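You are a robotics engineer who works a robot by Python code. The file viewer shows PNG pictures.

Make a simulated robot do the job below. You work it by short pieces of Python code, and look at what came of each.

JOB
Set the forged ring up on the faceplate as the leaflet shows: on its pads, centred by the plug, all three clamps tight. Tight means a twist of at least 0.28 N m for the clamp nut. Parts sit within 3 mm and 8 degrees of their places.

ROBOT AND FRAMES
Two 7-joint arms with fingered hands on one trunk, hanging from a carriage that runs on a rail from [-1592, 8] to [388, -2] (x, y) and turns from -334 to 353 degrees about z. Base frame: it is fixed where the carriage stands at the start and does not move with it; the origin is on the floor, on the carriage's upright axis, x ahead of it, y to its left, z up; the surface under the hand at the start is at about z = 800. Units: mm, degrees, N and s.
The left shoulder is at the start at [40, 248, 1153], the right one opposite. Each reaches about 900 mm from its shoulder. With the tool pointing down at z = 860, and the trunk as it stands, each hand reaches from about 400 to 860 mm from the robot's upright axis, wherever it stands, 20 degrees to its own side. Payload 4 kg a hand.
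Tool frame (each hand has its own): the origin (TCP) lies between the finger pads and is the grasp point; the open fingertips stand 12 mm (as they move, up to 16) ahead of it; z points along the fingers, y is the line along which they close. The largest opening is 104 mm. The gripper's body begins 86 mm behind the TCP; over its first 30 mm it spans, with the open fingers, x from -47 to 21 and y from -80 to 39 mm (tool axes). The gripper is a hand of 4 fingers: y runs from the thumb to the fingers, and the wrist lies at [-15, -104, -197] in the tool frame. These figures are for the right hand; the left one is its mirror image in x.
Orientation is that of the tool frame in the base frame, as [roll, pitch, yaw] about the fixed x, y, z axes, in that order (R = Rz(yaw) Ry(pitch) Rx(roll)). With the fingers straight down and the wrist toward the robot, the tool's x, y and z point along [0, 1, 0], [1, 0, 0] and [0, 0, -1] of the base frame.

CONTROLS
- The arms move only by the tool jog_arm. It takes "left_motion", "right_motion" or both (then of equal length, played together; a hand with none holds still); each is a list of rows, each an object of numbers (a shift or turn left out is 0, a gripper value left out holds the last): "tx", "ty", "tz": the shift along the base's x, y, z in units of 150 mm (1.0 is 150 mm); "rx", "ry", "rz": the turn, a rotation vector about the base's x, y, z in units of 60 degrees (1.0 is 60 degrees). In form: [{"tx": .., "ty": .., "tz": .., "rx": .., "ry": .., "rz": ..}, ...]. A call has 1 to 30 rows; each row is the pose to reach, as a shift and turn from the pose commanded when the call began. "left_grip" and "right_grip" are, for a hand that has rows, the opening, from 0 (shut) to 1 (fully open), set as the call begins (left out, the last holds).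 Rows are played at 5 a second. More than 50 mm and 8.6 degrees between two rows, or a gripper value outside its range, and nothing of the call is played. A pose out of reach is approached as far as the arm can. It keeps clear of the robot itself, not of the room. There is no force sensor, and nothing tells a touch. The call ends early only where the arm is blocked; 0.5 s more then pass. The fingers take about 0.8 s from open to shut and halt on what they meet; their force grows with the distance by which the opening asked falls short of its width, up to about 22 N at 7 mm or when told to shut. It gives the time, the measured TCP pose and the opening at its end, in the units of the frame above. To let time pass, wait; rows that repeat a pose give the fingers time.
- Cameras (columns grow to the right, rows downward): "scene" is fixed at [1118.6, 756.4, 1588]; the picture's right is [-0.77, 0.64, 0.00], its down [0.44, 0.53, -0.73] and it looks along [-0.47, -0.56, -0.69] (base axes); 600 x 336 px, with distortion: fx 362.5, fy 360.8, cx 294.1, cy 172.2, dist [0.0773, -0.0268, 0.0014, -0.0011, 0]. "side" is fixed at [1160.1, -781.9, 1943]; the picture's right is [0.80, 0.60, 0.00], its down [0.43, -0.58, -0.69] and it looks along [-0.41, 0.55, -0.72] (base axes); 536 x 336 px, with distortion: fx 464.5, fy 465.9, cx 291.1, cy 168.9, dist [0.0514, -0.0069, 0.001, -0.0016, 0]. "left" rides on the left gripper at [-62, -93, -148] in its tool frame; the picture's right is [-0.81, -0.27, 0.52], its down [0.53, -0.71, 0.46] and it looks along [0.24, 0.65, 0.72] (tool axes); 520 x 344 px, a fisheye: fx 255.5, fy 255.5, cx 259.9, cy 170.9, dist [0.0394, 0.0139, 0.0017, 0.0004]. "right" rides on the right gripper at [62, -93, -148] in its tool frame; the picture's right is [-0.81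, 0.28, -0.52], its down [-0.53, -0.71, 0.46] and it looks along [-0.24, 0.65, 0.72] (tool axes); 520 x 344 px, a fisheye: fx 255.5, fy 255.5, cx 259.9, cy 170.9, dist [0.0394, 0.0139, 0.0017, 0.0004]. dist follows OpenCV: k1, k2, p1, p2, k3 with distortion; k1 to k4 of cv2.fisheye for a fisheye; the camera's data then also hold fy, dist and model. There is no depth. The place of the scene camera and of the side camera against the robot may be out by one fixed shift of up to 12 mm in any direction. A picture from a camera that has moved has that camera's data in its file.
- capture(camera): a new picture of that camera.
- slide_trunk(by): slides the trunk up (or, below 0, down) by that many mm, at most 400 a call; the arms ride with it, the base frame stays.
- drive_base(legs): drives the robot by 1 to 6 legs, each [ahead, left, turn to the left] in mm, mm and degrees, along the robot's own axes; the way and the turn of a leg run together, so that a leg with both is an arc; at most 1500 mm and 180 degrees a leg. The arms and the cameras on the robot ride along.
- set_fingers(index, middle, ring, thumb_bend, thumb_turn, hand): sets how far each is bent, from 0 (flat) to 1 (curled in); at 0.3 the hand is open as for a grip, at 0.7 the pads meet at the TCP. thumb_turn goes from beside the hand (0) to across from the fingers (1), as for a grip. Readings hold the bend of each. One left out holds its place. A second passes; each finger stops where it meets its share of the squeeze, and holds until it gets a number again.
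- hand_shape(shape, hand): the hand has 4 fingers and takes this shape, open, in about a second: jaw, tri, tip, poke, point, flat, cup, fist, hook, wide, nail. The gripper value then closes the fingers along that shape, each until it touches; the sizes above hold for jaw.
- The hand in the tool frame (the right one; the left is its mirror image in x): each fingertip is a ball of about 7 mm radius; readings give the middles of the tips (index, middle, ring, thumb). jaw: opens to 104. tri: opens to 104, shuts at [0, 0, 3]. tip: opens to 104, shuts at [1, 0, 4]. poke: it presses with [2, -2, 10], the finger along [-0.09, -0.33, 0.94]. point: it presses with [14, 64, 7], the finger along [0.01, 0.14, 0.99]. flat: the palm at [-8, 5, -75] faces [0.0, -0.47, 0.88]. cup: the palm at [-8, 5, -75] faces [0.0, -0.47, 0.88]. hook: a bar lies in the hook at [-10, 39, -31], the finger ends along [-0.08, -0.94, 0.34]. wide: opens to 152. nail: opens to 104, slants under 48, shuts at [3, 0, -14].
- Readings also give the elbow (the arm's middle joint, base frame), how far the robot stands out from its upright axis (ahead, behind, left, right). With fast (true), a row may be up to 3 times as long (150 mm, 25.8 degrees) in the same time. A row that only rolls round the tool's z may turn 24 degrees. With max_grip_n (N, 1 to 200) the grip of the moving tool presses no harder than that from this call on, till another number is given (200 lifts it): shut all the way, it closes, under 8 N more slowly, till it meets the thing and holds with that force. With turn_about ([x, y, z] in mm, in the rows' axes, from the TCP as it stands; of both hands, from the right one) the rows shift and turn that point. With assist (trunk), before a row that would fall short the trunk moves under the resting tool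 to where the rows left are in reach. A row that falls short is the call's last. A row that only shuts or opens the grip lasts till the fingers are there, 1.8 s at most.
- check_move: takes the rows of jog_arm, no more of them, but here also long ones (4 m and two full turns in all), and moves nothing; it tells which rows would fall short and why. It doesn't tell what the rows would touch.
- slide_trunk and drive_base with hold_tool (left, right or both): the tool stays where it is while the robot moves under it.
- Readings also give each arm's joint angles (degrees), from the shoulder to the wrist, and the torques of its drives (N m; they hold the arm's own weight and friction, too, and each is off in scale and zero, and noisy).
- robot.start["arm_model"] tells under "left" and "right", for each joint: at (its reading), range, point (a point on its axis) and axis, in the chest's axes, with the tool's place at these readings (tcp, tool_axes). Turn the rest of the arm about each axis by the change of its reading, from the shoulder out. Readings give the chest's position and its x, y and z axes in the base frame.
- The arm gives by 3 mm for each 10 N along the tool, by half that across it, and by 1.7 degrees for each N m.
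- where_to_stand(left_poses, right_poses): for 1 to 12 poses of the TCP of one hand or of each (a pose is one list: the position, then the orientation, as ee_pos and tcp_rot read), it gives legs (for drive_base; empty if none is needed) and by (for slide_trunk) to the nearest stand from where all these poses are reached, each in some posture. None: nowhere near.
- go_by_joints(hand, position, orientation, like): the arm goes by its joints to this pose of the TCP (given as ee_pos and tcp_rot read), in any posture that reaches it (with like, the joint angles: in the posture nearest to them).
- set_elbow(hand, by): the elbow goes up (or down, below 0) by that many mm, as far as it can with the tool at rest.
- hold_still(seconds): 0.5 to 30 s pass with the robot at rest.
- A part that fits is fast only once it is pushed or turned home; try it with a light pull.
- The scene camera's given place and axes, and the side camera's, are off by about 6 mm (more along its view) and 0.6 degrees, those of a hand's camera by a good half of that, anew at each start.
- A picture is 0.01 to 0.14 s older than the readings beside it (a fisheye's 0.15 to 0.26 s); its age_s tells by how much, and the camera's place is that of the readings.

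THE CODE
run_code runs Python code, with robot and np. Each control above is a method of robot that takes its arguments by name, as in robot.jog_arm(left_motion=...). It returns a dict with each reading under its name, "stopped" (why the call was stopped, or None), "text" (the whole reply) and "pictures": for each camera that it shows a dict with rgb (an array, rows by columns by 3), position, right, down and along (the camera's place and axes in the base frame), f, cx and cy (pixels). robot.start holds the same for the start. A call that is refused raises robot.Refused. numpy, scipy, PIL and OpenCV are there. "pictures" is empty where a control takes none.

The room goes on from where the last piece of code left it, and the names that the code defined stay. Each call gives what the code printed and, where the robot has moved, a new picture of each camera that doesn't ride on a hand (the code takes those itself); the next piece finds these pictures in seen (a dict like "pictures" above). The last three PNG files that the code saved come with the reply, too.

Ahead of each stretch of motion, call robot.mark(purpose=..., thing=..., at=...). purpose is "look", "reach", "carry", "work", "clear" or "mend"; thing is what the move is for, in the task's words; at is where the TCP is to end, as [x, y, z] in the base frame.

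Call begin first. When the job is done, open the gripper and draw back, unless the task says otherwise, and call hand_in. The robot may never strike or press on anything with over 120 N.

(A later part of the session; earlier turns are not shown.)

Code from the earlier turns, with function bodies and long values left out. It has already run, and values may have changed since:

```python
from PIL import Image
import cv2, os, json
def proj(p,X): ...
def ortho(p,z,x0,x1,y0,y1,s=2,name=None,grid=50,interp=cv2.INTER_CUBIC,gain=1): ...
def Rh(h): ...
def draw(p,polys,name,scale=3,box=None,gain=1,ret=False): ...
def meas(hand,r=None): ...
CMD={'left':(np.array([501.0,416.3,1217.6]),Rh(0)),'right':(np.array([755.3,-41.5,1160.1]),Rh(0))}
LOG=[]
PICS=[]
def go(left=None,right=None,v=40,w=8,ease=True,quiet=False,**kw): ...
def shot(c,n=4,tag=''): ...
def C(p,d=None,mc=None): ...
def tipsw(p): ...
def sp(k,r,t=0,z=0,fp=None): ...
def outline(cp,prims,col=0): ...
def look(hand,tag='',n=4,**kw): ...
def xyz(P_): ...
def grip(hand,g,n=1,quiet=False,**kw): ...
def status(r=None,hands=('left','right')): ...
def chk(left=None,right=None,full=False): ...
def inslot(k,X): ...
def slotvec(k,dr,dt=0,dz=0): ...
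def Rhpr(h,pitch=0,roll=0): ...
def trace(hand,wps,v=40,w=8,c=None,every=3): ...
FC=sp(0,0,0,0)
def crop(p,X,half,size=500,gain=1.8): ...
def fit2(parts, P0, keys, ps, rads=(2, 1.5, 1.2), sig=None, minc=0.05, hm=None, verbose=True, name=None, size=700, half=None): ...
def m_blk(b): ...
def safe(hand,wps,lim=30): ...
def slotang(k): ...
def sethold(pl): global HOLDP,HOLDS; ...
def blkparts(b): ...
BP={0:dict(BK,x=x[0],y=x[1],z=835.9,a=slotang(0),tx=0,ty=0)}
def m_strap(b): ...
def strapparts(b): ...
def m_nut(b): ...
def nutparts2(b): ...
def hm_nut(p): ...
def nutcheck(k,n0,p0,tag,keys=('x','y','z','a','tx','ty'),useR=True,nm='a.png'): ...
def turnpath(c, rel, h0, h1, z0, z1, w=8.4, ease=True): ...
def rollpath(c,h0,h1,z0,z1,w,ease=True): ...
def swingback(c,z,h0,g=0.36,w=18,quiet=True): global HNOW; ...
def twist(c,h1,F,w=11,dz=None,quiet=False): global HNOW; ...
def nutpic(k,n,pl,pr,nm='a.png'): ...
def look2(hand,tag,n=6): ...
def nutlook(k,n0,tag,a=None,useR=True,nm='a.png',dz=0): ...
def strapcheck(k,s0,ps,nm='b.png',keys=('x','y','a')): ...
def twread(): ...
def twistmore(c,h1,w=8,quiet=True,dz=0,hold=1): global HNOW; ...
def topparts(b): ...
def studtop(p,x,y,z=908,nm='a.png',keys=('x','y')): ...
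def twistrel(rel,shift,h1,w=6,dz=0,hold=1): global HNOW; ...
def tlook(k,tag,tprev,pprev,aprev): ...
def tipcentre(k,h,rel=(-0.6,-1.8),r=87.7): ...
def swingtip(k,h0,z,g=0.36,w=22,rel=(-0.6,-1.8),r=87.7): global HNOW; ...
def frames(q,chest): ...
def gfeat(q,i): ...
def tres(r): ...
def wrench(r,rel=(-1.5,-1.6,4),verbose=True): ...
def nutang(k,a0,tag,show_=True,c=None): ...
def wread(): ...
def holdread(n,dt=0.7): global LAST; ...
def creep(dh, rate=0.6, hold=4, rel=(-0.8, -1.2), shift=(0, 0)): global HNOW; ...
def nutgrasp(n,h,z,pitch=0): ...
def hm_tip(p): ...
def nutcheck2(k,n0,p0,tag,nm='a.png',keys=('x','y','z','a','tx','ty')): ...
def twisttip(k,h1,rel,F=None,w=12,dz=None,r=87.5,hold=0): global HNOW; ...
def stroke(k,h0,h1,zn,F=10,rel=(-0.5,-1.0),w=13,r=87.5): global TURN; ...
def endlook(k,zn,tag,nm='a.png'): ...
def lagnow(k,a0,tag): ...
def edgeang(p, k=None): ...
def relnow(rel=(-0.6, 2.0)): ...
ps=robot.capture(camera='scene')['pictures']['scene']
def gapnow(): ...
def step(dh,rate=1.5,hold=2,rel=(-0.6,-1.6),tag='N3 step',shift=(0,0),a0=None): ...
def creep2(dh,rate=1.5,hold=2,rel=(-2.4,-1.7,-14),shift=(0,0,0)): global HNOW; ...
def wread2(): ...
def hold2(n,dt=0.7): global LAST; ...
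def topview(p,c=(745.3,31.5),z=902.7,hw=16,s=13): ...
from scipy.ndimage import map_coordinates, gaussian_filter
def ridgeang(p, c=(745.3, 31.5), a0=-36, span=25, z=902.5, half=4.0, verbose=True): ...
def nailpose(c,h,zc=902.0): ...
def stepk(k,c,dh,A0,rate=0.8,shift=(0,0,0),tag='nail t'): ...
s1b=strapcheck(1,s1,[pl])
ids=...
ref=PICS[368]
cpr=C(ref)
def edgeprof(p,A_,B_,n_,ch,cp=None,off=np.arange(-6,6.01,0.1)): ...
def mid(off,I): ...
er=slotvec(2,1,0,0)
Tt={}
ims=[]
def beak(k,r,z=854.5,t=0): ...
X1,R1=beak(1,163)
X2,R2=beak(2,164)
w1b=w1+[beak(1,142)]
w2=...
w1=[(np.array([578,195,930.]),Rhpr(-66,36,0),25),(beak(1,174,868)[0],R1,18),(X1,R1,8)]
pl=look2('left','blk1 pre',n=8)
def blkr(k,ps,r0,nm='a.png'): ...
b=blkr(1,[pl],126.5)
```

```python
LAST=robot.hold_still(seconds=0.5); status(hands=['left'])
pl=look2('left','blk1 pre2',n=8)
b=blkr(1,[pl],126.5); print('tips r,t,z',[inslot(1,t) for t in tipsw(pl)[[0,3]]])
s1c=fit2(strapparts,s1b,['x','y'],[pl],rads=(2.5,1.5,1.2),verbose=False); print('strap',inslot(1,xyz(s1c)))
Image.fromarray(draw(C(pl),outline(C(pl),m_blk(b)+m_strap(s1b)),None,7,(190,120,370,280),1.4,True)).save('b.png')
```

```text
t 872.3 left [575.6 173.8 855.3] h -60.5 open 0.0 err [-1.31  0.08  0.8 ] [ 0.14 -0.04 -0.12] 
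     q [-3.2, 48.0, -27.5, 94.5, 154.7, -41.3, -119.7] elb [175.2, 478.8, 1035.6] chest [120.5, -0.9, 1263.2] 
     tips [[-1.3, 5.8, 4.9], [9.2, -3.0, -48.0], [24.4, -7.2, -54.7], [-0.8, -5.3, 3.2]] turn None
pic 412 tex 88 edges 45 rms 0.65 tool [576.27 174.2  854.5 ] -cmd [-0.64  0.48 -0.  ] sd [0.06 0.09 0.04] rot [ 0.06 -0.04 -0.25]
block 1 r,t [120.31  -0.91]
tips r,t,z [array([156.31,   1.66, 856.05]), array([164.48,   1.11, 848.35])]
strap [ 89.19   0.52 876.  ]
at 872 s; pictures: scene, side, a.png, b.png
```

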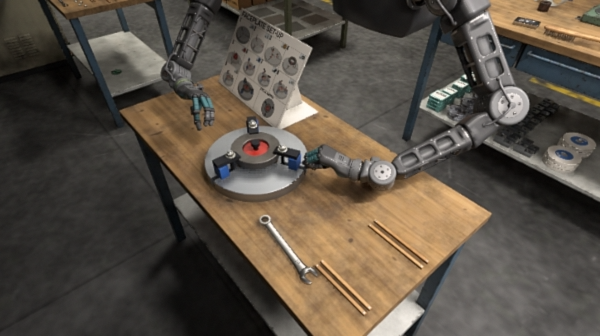

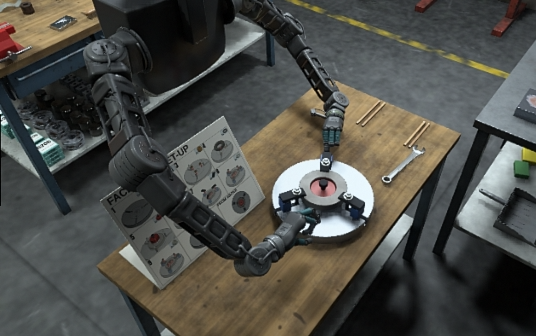

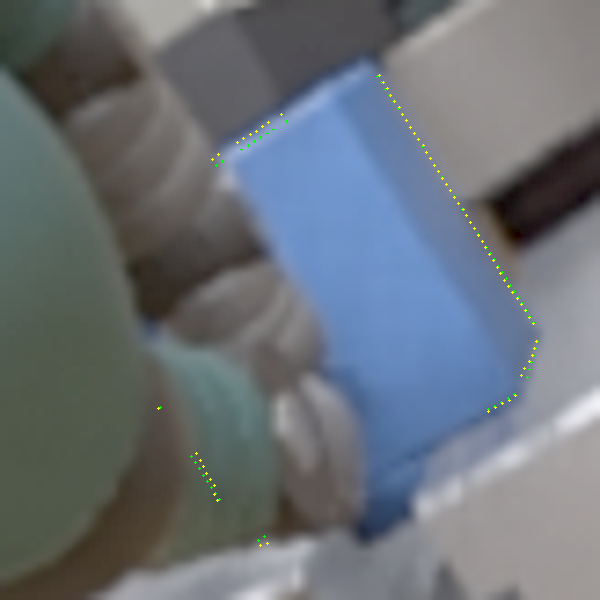

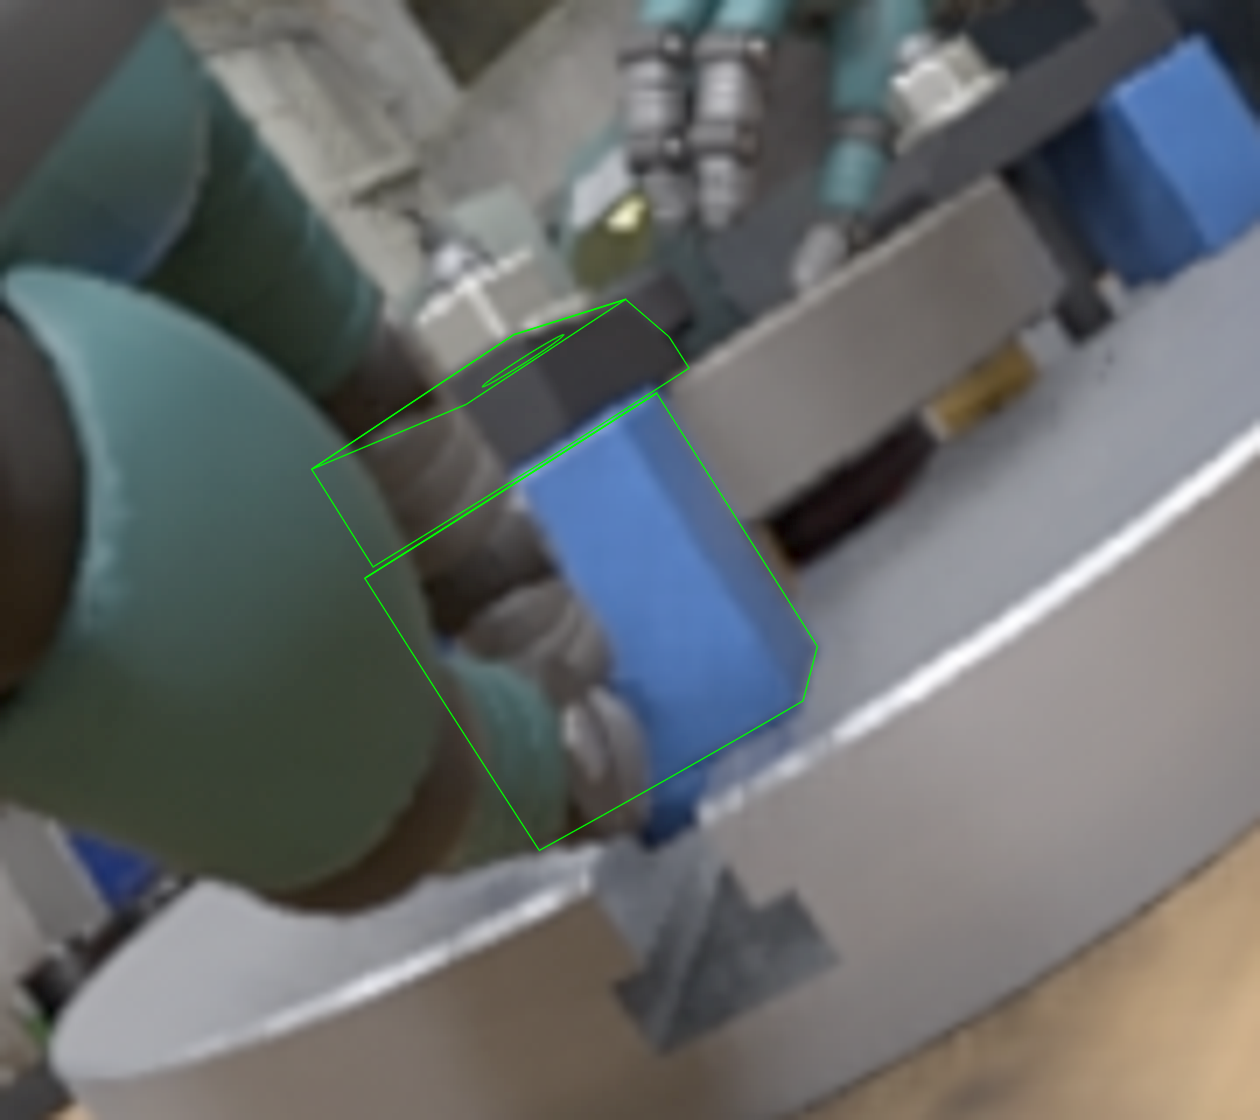

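```python
def blkedges(k,r,t=0):
    L,W=13.8,18.75; o=[]
    for dr,dt in ((L,W),(-L,W),(L,-W),(-L,-W)): o.append(np.linspace(sp(k,r+dr,t+dt,835.9),sp(k,r+dr,t+dt,875.4),6))
    for z in (835.9,875.4): o.append(np.array([sp(k,r+a,t+c,z) for a,c in ((L,W),(-L,W),(-L,-W),(L,-W),(L,W))]))
    return o
cp=C(pl); print('cam r,t,z',inslot(1,cp['position']))
c=np.round(proj(cp,np.array([sp(1,135,8,860)]))[0]).astype(int); box=(c[0]-40,c[1]-45,c[0]+40,c[1]+45)
ims=[draw(cp,[(e,0) for e in blkedges(1,r)],None,7,box,1.2,True) for r in (126.5,122.5)]+[draw(cp,[],None,7,box,1.2,True)]
Image.fromarray(np.hstack(ims)).save('a.png')
def vedge(p,k,r,t,z0,z1,ch,cp=None):
    # radial offset of an upright edge at fixed t
    return mid(*edgeprof(p,sp(k,r,t,z0),sp(k,r,t,z1),slotvec(k,1,0,0),ch,cp=cp or C(p),off=np.arange(-9,9.01,0.1)))
for t_ in (18.75,):
    print('outer corner',140.3+vedge(pl,1,140.3,t_,845,870,[0,0,1.]),'inner corner',112.7+vedge(pl,1,112.7,t_,845,870,[-1,0,1.]))
```

```text
cam r,t,z [337.18  58.42 875.08]
outer corner 141.99805185352437 inner corner 111.99999615101412
at 872 s; pictures: a.png
```

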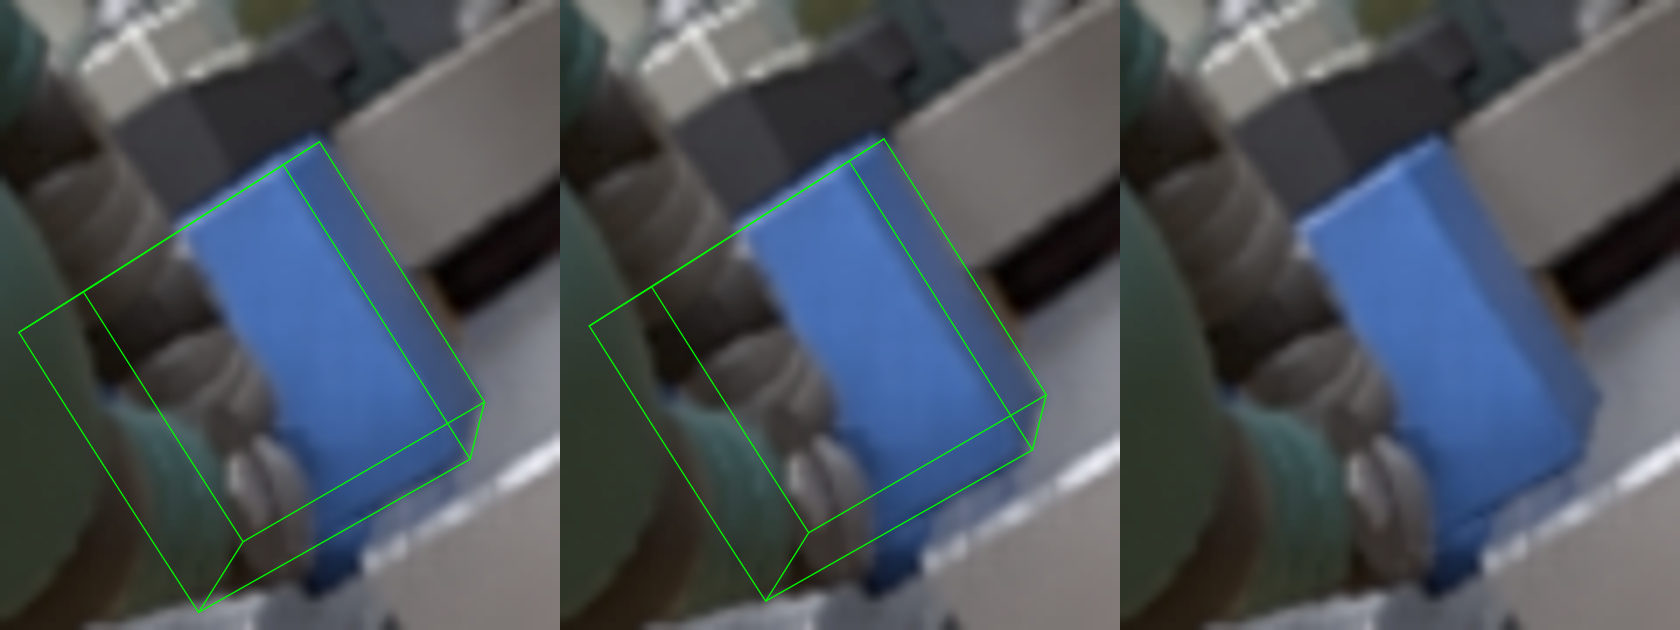

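```python
sA=shot('scene',40,'blk1 before push'); cs=C(sA)
c=np.round(proj(cs,np.array([sp(1,126,0,856)]))[0]).astype(int); box=(c[0]-22,c[1]-22,c[0]+22,c[1]+22); print(c, proj(cs,np.array([sp(1,127,0,856)]))-proj(cs,np.array([sp(1,126,0,856)])))
ps['cam']='scene'
ims=[draw(cs,[(e,0) for e in blkedges(1,126.5)],None,12,box,1.3,True),draw(cs,[],None,12,box,1.3,True),draw(C(ps),[],None,12,box,1.3,True)]
Image.fromarray(np.hstack(ims)).save('a.png')
print([(p['id'],p['tag']) for p in PICS if p['cam']=='scene'])
```

```text
[294 160] [[0.31 0.08]]
[(2, 'start'), (6, 'raised'), (18, ''), (21, ''), (44, ''), (71, ''), (128, ''), (136, ''), (143, ''), (147, ''), (220, ''), (243, ''), (413, 'blk1 before push')]
at 872 s; pictures: a.png
```

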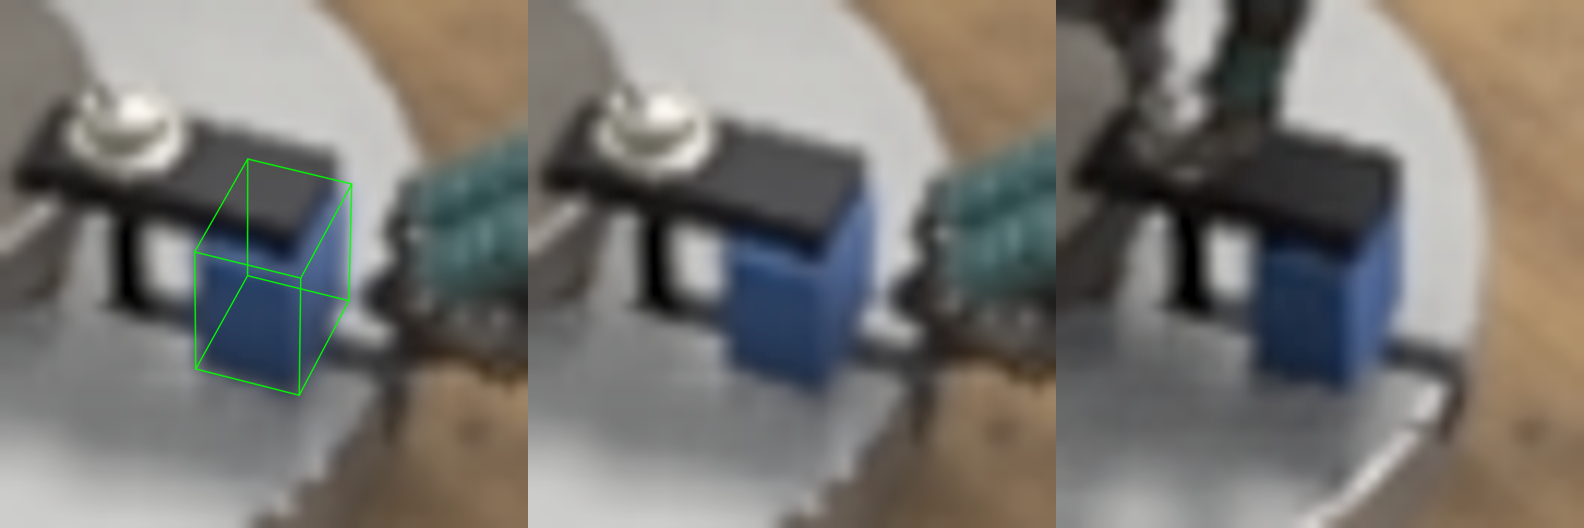

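```python
def sg(p,verbose=True):
    g=p['rgb'].astype(float); o=[]
    for (y0,y1) in ((158,162),(164,168)):
        rows=g[y0:y1,284:294]; br=(rows[...,2]-rows[...,0])/(rows.sum(2)+30)   # blueness
        v=br.mean(0); lo=v[1:3].mean(); hi=v[-3:].mean(); o.append(294-np.clip((v[2:]-lo)/(hi-lo),-0.2,1.2).sum())
    rows=g[158:162,281:293].mean((0,2)); gap=np.clip(rows-rows[-3:].mean(),0,None)[2:9].sum()/(rows.max()-rows[-3:].mean())
    rr=g[153:160,296:304]; br=((rr[...,2]-rr[...,0])/(rr.sum(2)+30)).mean(0); outer=296+np.clip((br-br[-2])/(br.max()-br[-2]),0,1)[br.argmax():-1].sum()+br.argmax()
    out=np.array([o[0],o[1],gap,outer])/0.31
    if verbose: print(np.round(out-SG0,2))
    return out
SG0=0; SG0=sg(sA)
for p in (PICS[243],PICS[220],ps,shot('scene',40,'again')): sg(p)
def pushread(k):
    w=wrench(LAST,rel=(-1,0,4),verbose=False); er_=slotvec(k,1,0,0); X=meas('left')[0]
    print('t %.1f cmd r %.1f meas'%(LAST['time_s'],inslot(k,CMD['left'][0])[0]),inslot(k,X),'F inward %.1f Fz %.1f'%(-w[:3]@er_,w[2]),'tips',np.array(LAST['left_fingertips'])[[0,3]].tolist())
robot.mark(purpose='mend',thing='block under the second clamp',at=beak(1,146,t=-1)[0].tolist())
pushread(1)
go(left=[beak(1,155,t=-1)+(3,),beak(1,150,t=-1)+(1.2,)],quiet=True,max_grip_n=200); pushread(1)
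sB=shot('scene',40,'blk1 push1'); sg(sB); pl=look2('left','blk1 push1'); print('tips r,t,z',[inslot(1,t) for t in tipsw(pl)[[0,3]]])
Image.fromarray(np.hstack([draw(cs,[],None,12,box,1.3,True),draw(C(sB),[],None,12,box,1.3,True),cv2.resize(crop(pl,sp(1,140,0,858),45,528,1.4),(528,528))])).save('a.png')
```

```text
[931.39 931.22  10.98 970.25]
[ 0.38 -0.14 -1.12 -0.21]
[ 0.38 -0.32 -1.06 -0.16]
[-0.02  0.07 -0.6  -0.26]
[ 0.05  0.02 -0.02 -0.01]
t 872.3 cmd r 163.0 meas [163.72   1.1  855.3 ] F inward -1.1 Fz 2.1 tips [[-1.3, 5.8, 4.9], [-0.8, -5.3, 3.2]]
t 875.9 cmd r 150.0 meas [151.34   0.8  853.1 ] F inward 2.2 Fz 5.1 tips [[-6.7, -21.4, -10.1], [1.9, 18.0, -6.9]]
[-5.08 -2.44 -4.89 -5.75]
pic 416 tex 71 edges 48 rms 0.68 tool [584.56 160.98 854.77] -cmd [ 0.33 -1.94  0.27] sd [0.06 0.1  0.04] rot [-0.   -0.29 -0.3 ]
tips r,t,z [array([169.29,   6.21, 844.04]), array([142.54,  -2.12, 873.22])]
at 881 s; pictures: scene, side, a.png
```

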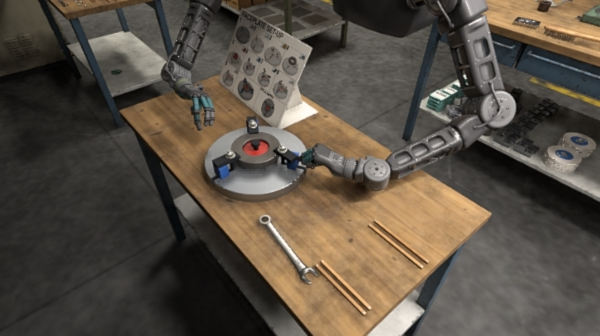

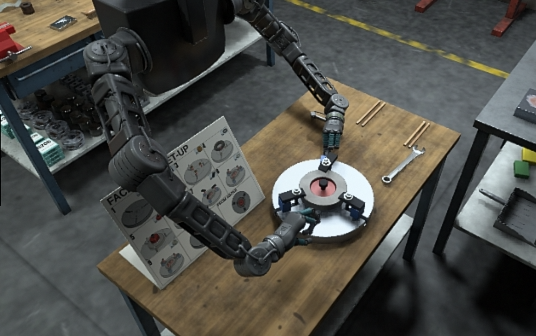

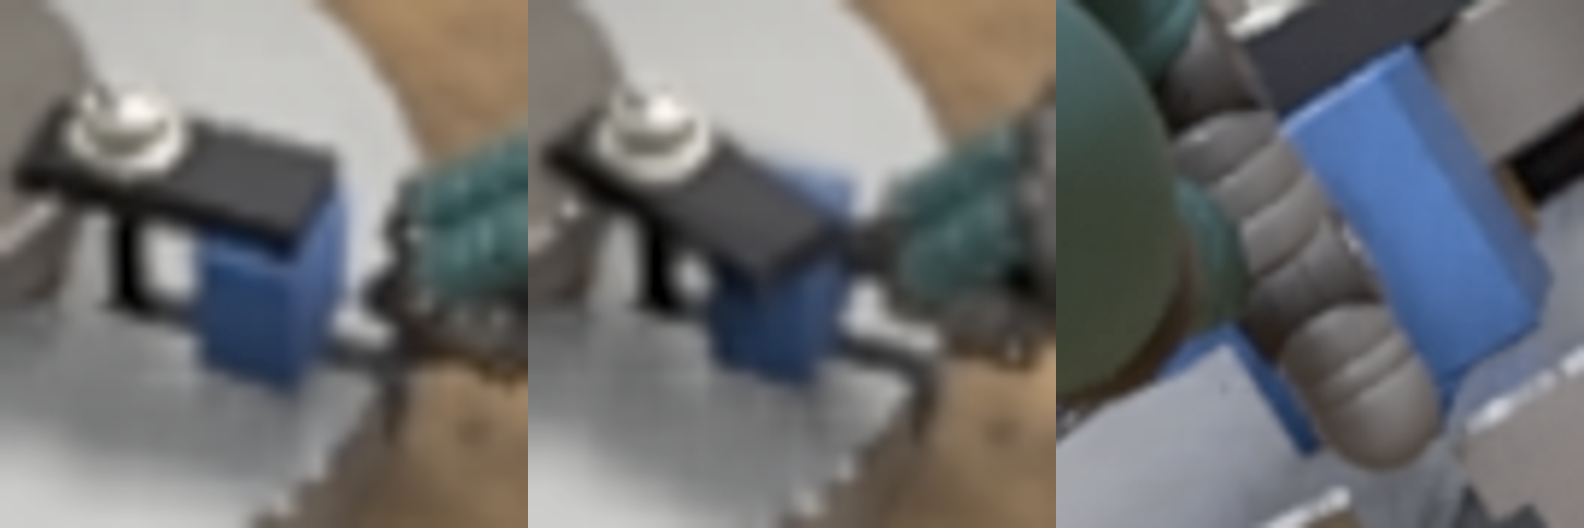

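```python
sS=shot('side',30,'mishap'); pr=look('right','mishap',n=10,verbose=False)
a=draw(C(pl),[],None,5,(180,100,400,290),1.4,True)
b=np.hstack([crop(sB,sp(1,110,0,870),26,550,1.3),crop(sS,sp(1,110,0,870),26,550,1.3)])
Image.fromarray(a).save('a.png'); Image.fromarray(b).save('b.png')
Image.fromarray(np.hstack([ortho(C(sB),889.6,560,680,60,180,s=6,grid=20,gain=1.3),ortho(C(sS),889.6,560,680,60,180,s=6,grid=20,gain=1.3)])).save('c.png')
```

```text
at 881 s; pictures: a.png, b.png, c.png
```

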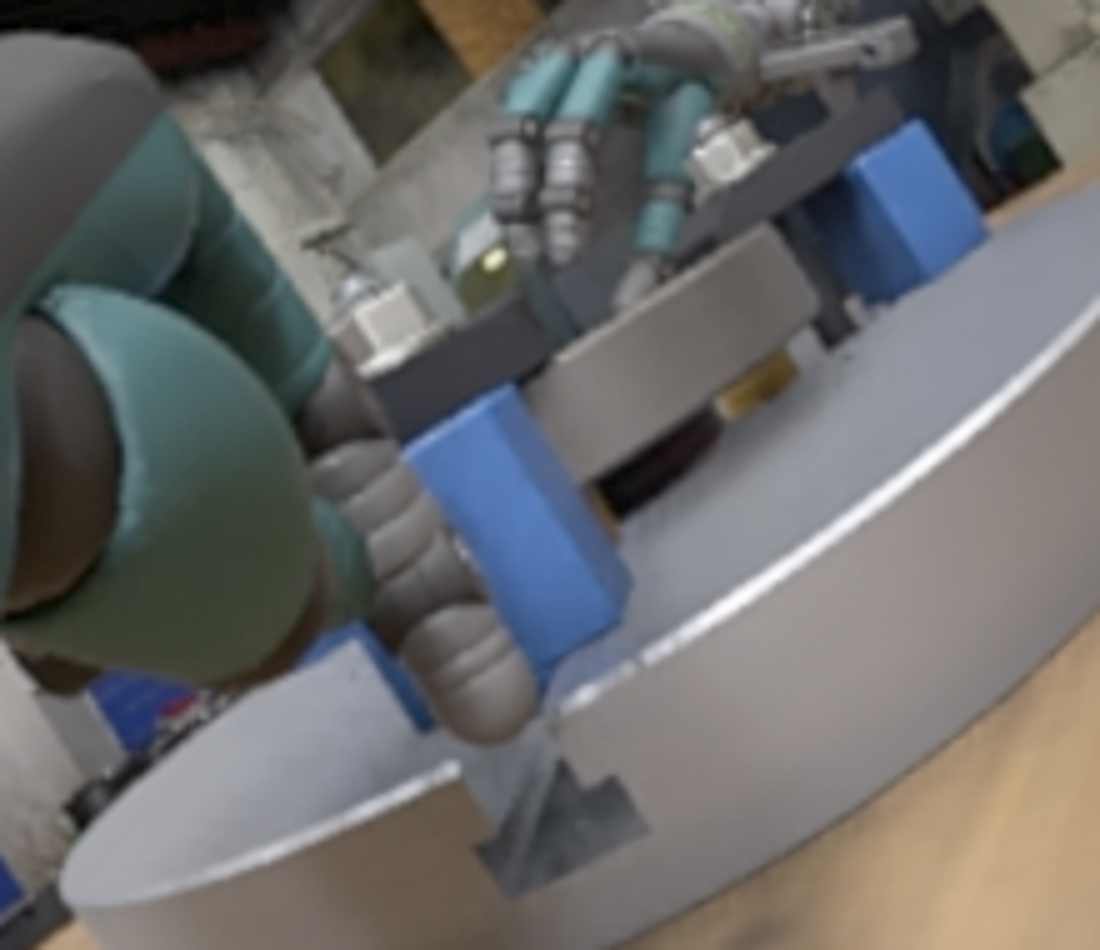

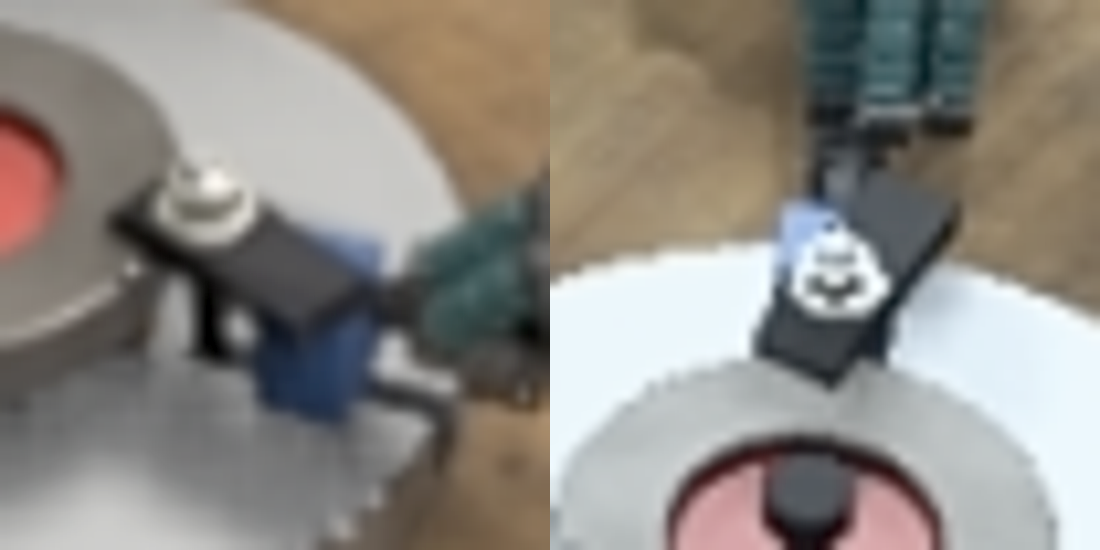

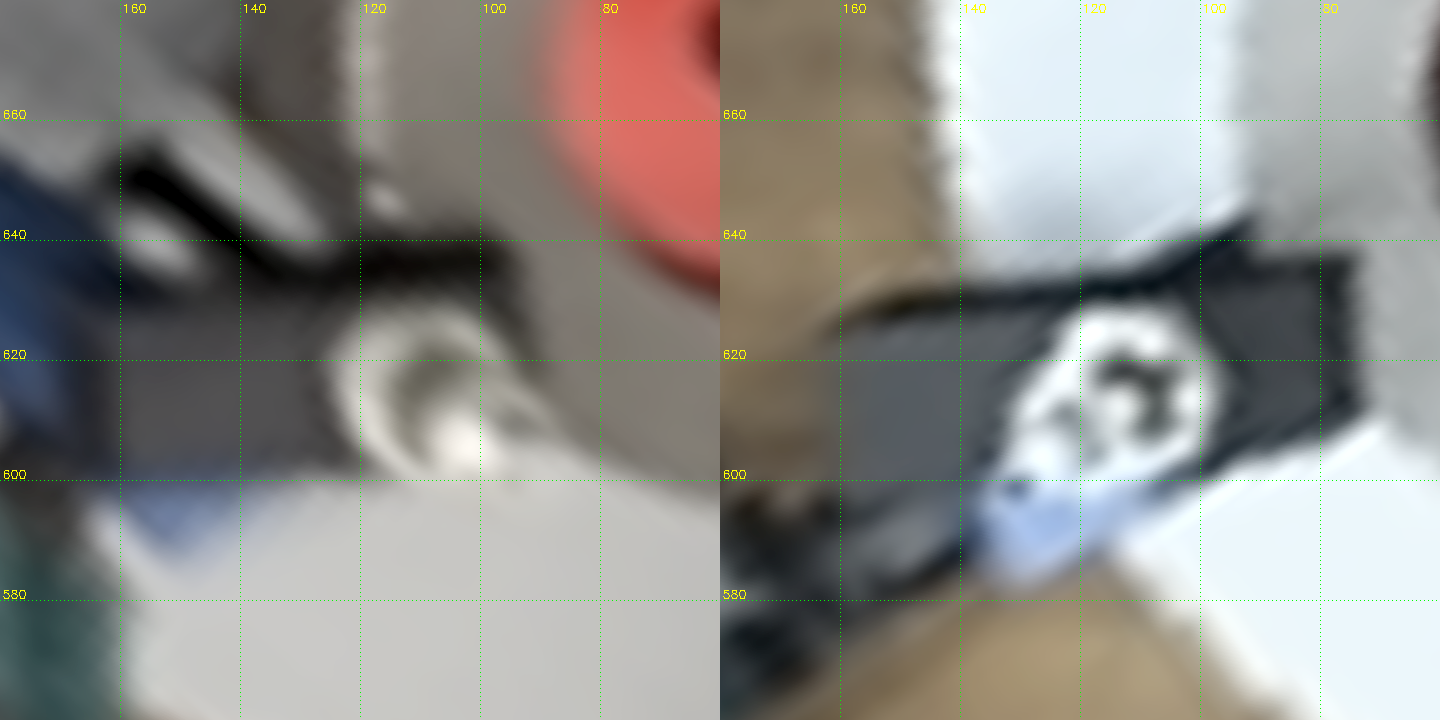

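```python
cS=np.array([613.4,109.2]); ya=97.
def heelpose(ya,d,z,rel=(-0.5,-0.5)):
    R=Rh(ya-90); c=cS+d*np.array([np.cos(np.radians(ya)),np.sin(np.radians(ya))]); return np.r_[c-R[:2,:2]@np.array(rel),z],R
robot.mark(purpose='mend',thing='strap of the second clamp',at=heelpose(ya,40,888)[0].tolist())
go(left=[beak(1,165,858,t=0)+(5,),beak(1,192,880,t=0)+(12,)],quiet=True,ease='soft')
wps=[(np.array([572,195,925.]),Rhpr(-45,32,0),18),(np.array([598,165,935.]),Rhpr(-8,6,0),20),heelpose(ya,40,918)+(10,)]
print(safe('left',wps))
go(left=wps,w=6,left_grip=0.55)
pl=look2('left','strap1 askew',n=8)
sx=fit2(strapparts,dict(s1b,a=97),['x','y','a'],[pl],rads=(5,3,2,1.2),name='b.png',size=700); print('strap',inslot(1,xyz(sx)),sx['a']-slotang(1))
b=blkr(1,[pl],122,'c.png')
Image.fromarray(draw(C(pl),outline(C(pl),m_blk(b)+m_strap(sx)),None,5,(170,110,410,320),1.4,True)).save('a.png')
```

```text
176.143336281351
t 887.8 left [609.5 148.4 918.1] h 6.9 open 57.8 err [ 0.54 -1.06  0.1 ] [-0.11  0.09 -0.1 ] 
     q [8.5, 14.0, -23.8, 121.3, -3.4, -92.0, 33.0] elb [235.9, 309.5, 950.3] chest [121.2, -0.1, 1262.0] 
     tips [[-0.7, 35.2, 3.3], [8.3, -4.4, -47.2], [24.6, -6.9, -56.1], [0.4, -36.8, 2.7]] turn [240.0, -60.0]
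pic 419 tex 91 edges 105 rms 0.66 tool [608.36 148.93 917.05] -cmd [-0.6  -0.53 -0.95] sd [0.06 0.08 0.07] rot [-0.13  0.16 -0.06]
x=615.59(0.04) y=107.95(0.05) a=94.17(0.10) n 331 rms 0.68
strap [ 86.71  -0.98 876.  ] -25.547655859391455
block 1 r,t [120.71  -0.47]
at 888 s; pictures: scene, side, b.png, c.png, a.png
```

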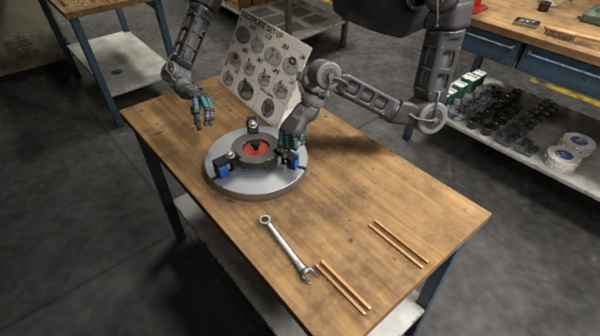

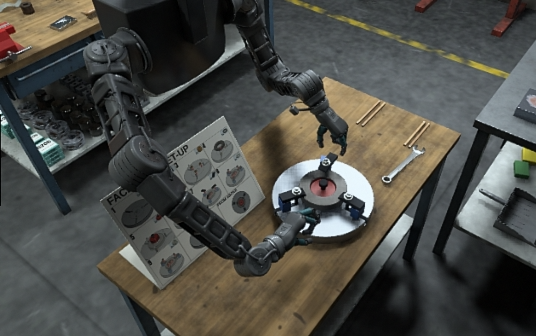

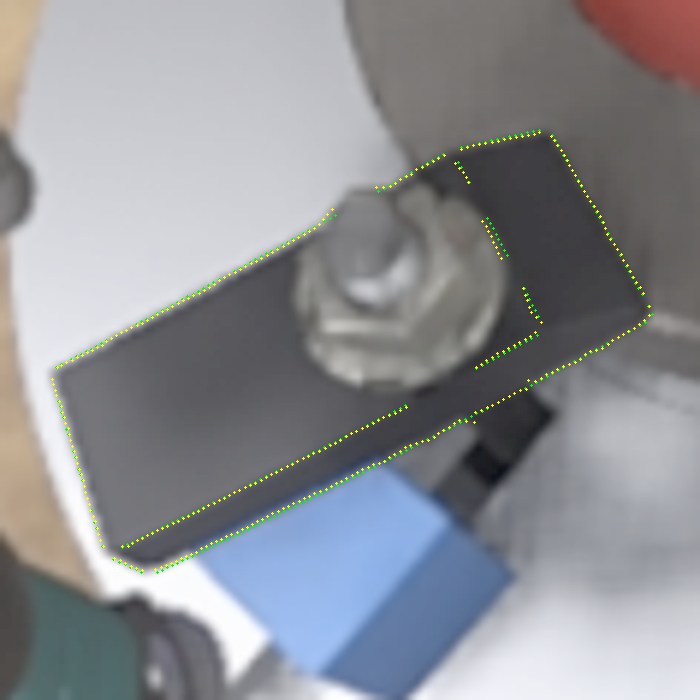

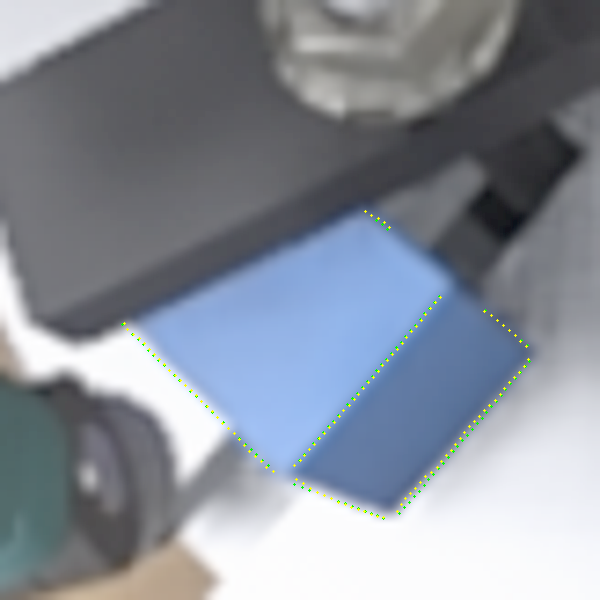

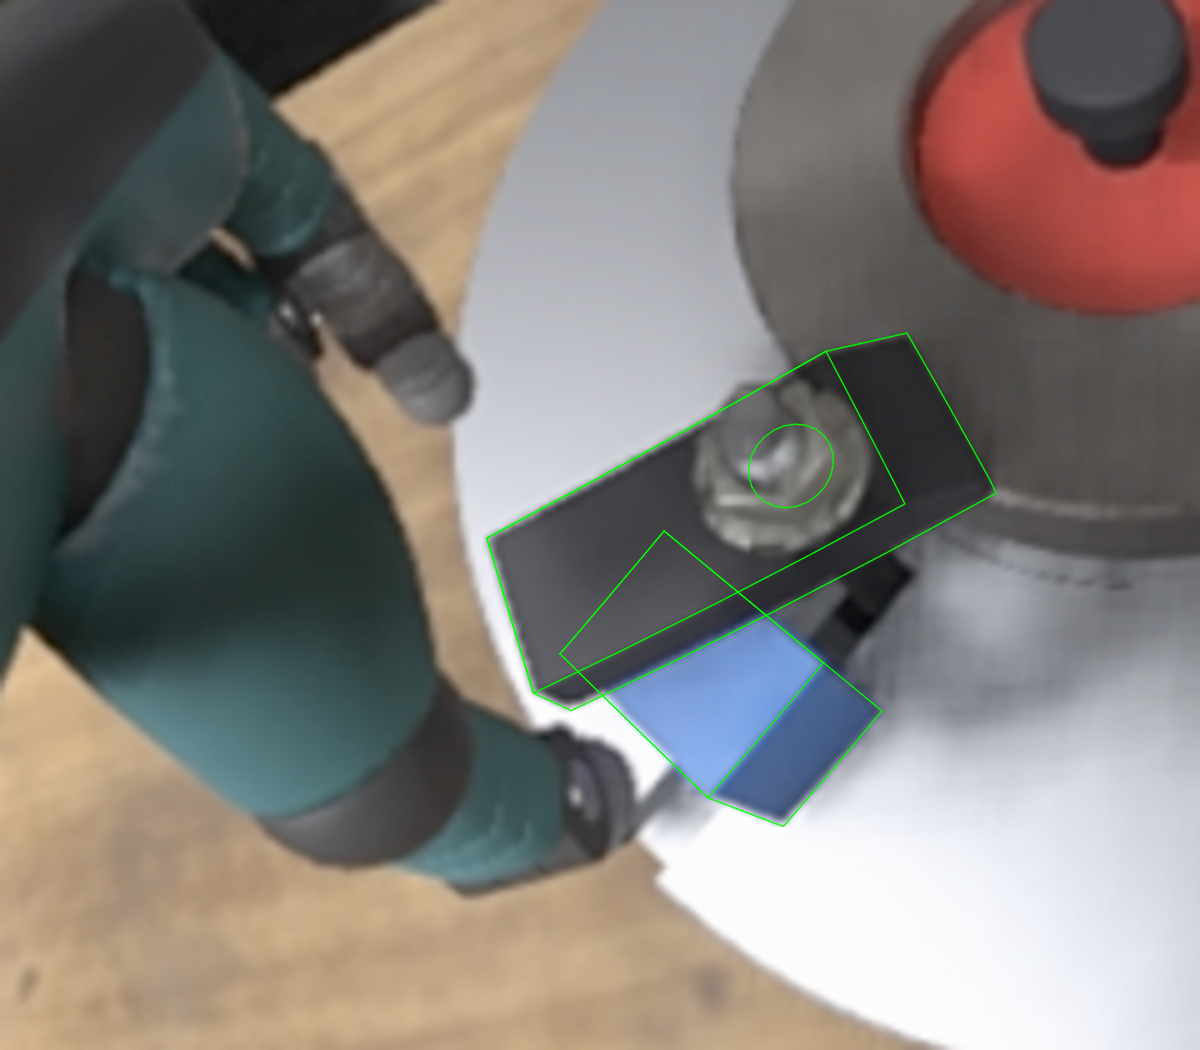

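```python
cS=np.array([614.8,108.4])
n1a=ridgeang(pl,c=cS,a0=-90,span=29)
go(left=[heelpose(94.2,44,897)+(10,),heelpose(94.2,44,887.6)+(5,)],quiet=True,left_grip=0.42)
grip('left',0,max_grip_n=12,quiet=True); wread(); print('gap',gapnow())
assert 36<gapnow()<46
go(left=[heelpose(a,44,887.6) for a in np.linspace(94.2,116,7)[1:]],v=1.6,w=2.2,quiet=True); wread()
pl=look2('left','strap1 swung',n=8); sethold(pl)
sx=fit2(strapparts,dict(sx,a=112),['x','y','a'],[pl],hm=hm_nut,rads=(5,3,2,1.2),name='b.png',size=700); print('strap',inslot(1,xyz(sx)),sx['a']-slotang(1))
b=blkr(1,[pl],121,'c.png'); ridgeang(pl,c=cS,a0=-90,span=29)
```

```text
pic 419 h 6.9 ridges (score,a,dist,flat) [(35.4, -89.5, 9.5, 4.0), (17.0, -90.0, 9.4, 5.0)]
herr -0.10 perr [-1.2  3.9 -4.3] tips [[0.1, 15.2, 6.1], [0.3, -23.4, 4.4]]  t 890.8 h 4.1 F(tool) [ 1.  -3.6  9.3]  Mz(cw) 0.03 +-0.08  chi 1.3
gap 38.599999999999994
herr -0.90 perr [-12.   -4.7  -6.3] tips [[-4.2, -11.4, -2.4], [5.6, 4.8, -2.3]]  t 894.6 h 25.1 F(tool) [18.7 10.9 17.9]  Mz(cw) -0.02 +-0.08  chi 3.6
pic 420 tex 0 edges 22 rms 1.00 tool [595.52 144.73 888.78] -cmd [-0.22 -3.88  1.18] sd [0.3  0.44 0.38] rot [-0.39 -0.1  -0.72]
x=614.57(0.07) y=107.44(0.10) a=113.68(0.17) n 152 rms 1.17
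strap [ 86.77   0.16 876.  ] -6.040913958047625
block 1 r,t [120.64   0.65]
pic 420 h 25.3 ridges (score,a,dist,flat) [(9.3, -65.0, 8.4, 0.0), (3.3, -115.5, 7.5, 5.0)]
at 898 s; pictures: scene, side, b.png, c.png
```

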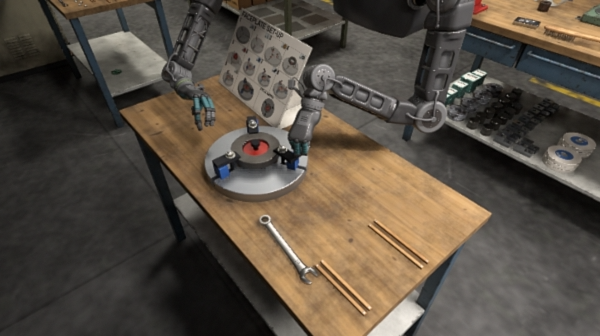

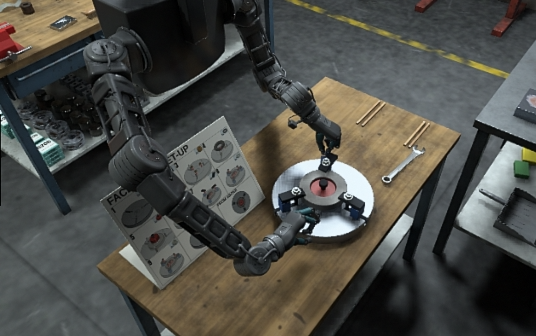

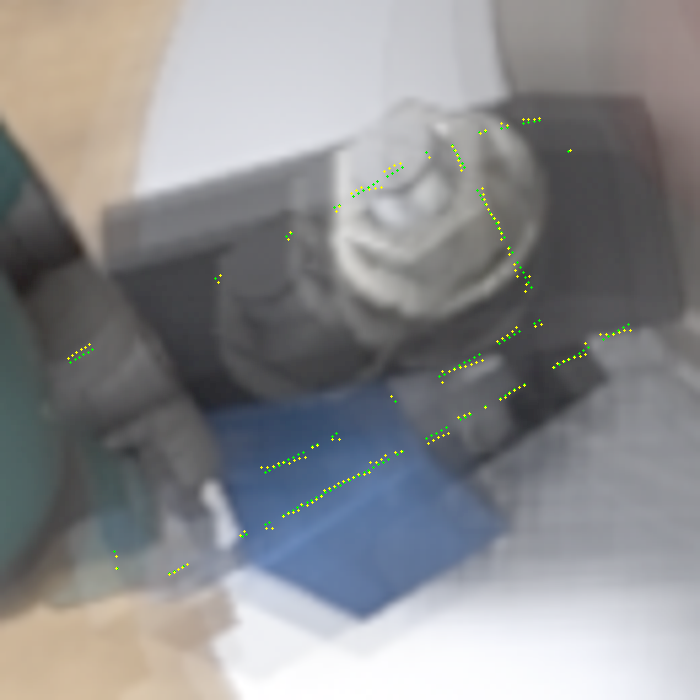

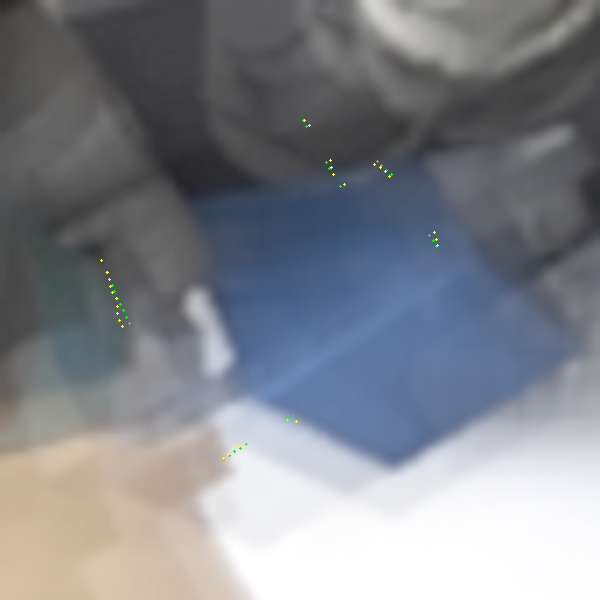

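```python
LAST=robot.hold_still(seconds=0.5); status(hands=['left']); wread()
pl=look2('left','after slip',n=8)
sx=fit2(strapparts,dict(sx,a=98),['x','y','a'],[pl],rads=(5,3,2,1.2),name='b.png',size=700); print('strap',inslot(1,xyz(sx)),sx['a']-slotang(1))
b=blkr(1,[pl],121,'c.png'); print([inslot(1,t) for t in tipsw(pl)[[0,3]]])
Image.fromarray(draw(C(pl),outline(C(pl),m_blk(b)+m_strap(sx)),None,5,(170,110,410,320),1.4,True)).save('a.png')
```

```text
t 901.0 left [589.3 152.2 886.8] h 25.9 open 0.2 err [-6.44  3.58 -0.8 ] [ 0.27  0.35 -0.1 ] 
     q [7.0, 13.0, -29.7, 118.8, -16.0, -97.4, 52.3] elb [226.3, 309.8, 947.9] chest [118.7, -0.6, 1262.4] 
     tips [[-2.0, -1.6, 2.7], [9.0, -3.6, -47.1], [24.8, -7.0, -55.2], [2.6, -10.7, 3.9]] turn None
herr -0.10 perr [ 6.  -4.2  0.9] tips [[-2.0, -1.6, 2.7], [2.6, -10.7, 3.9]]  t 901.0 h 25.9 F(tool) [-9.4  9.8  6.7]  Mz(cw) 0.18 +-0.08  chi 2.4
pic 421 tex 104 edges 80 rms 0.55 tool [590.13 151.8  886.46] -cmd [-5.61  3.18 -1.14] sd [0.05 0.06 0.06] rot [ 0.32  0.4  -0.07]
x=615.68(0.04) y=107.98(0.05) a=93.83(0.10) n 334 rms 0.87
strap [ 86.68  -1.08 876.  ] -25.888180662655074
block 1 r,t [120.15  -1.16]
[array([135.54,   1.13, 883.75]), array([140.75,   9.91, 882.63])]
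at 904 s; pictures: scene, side, b.png, c.png, a.png
```

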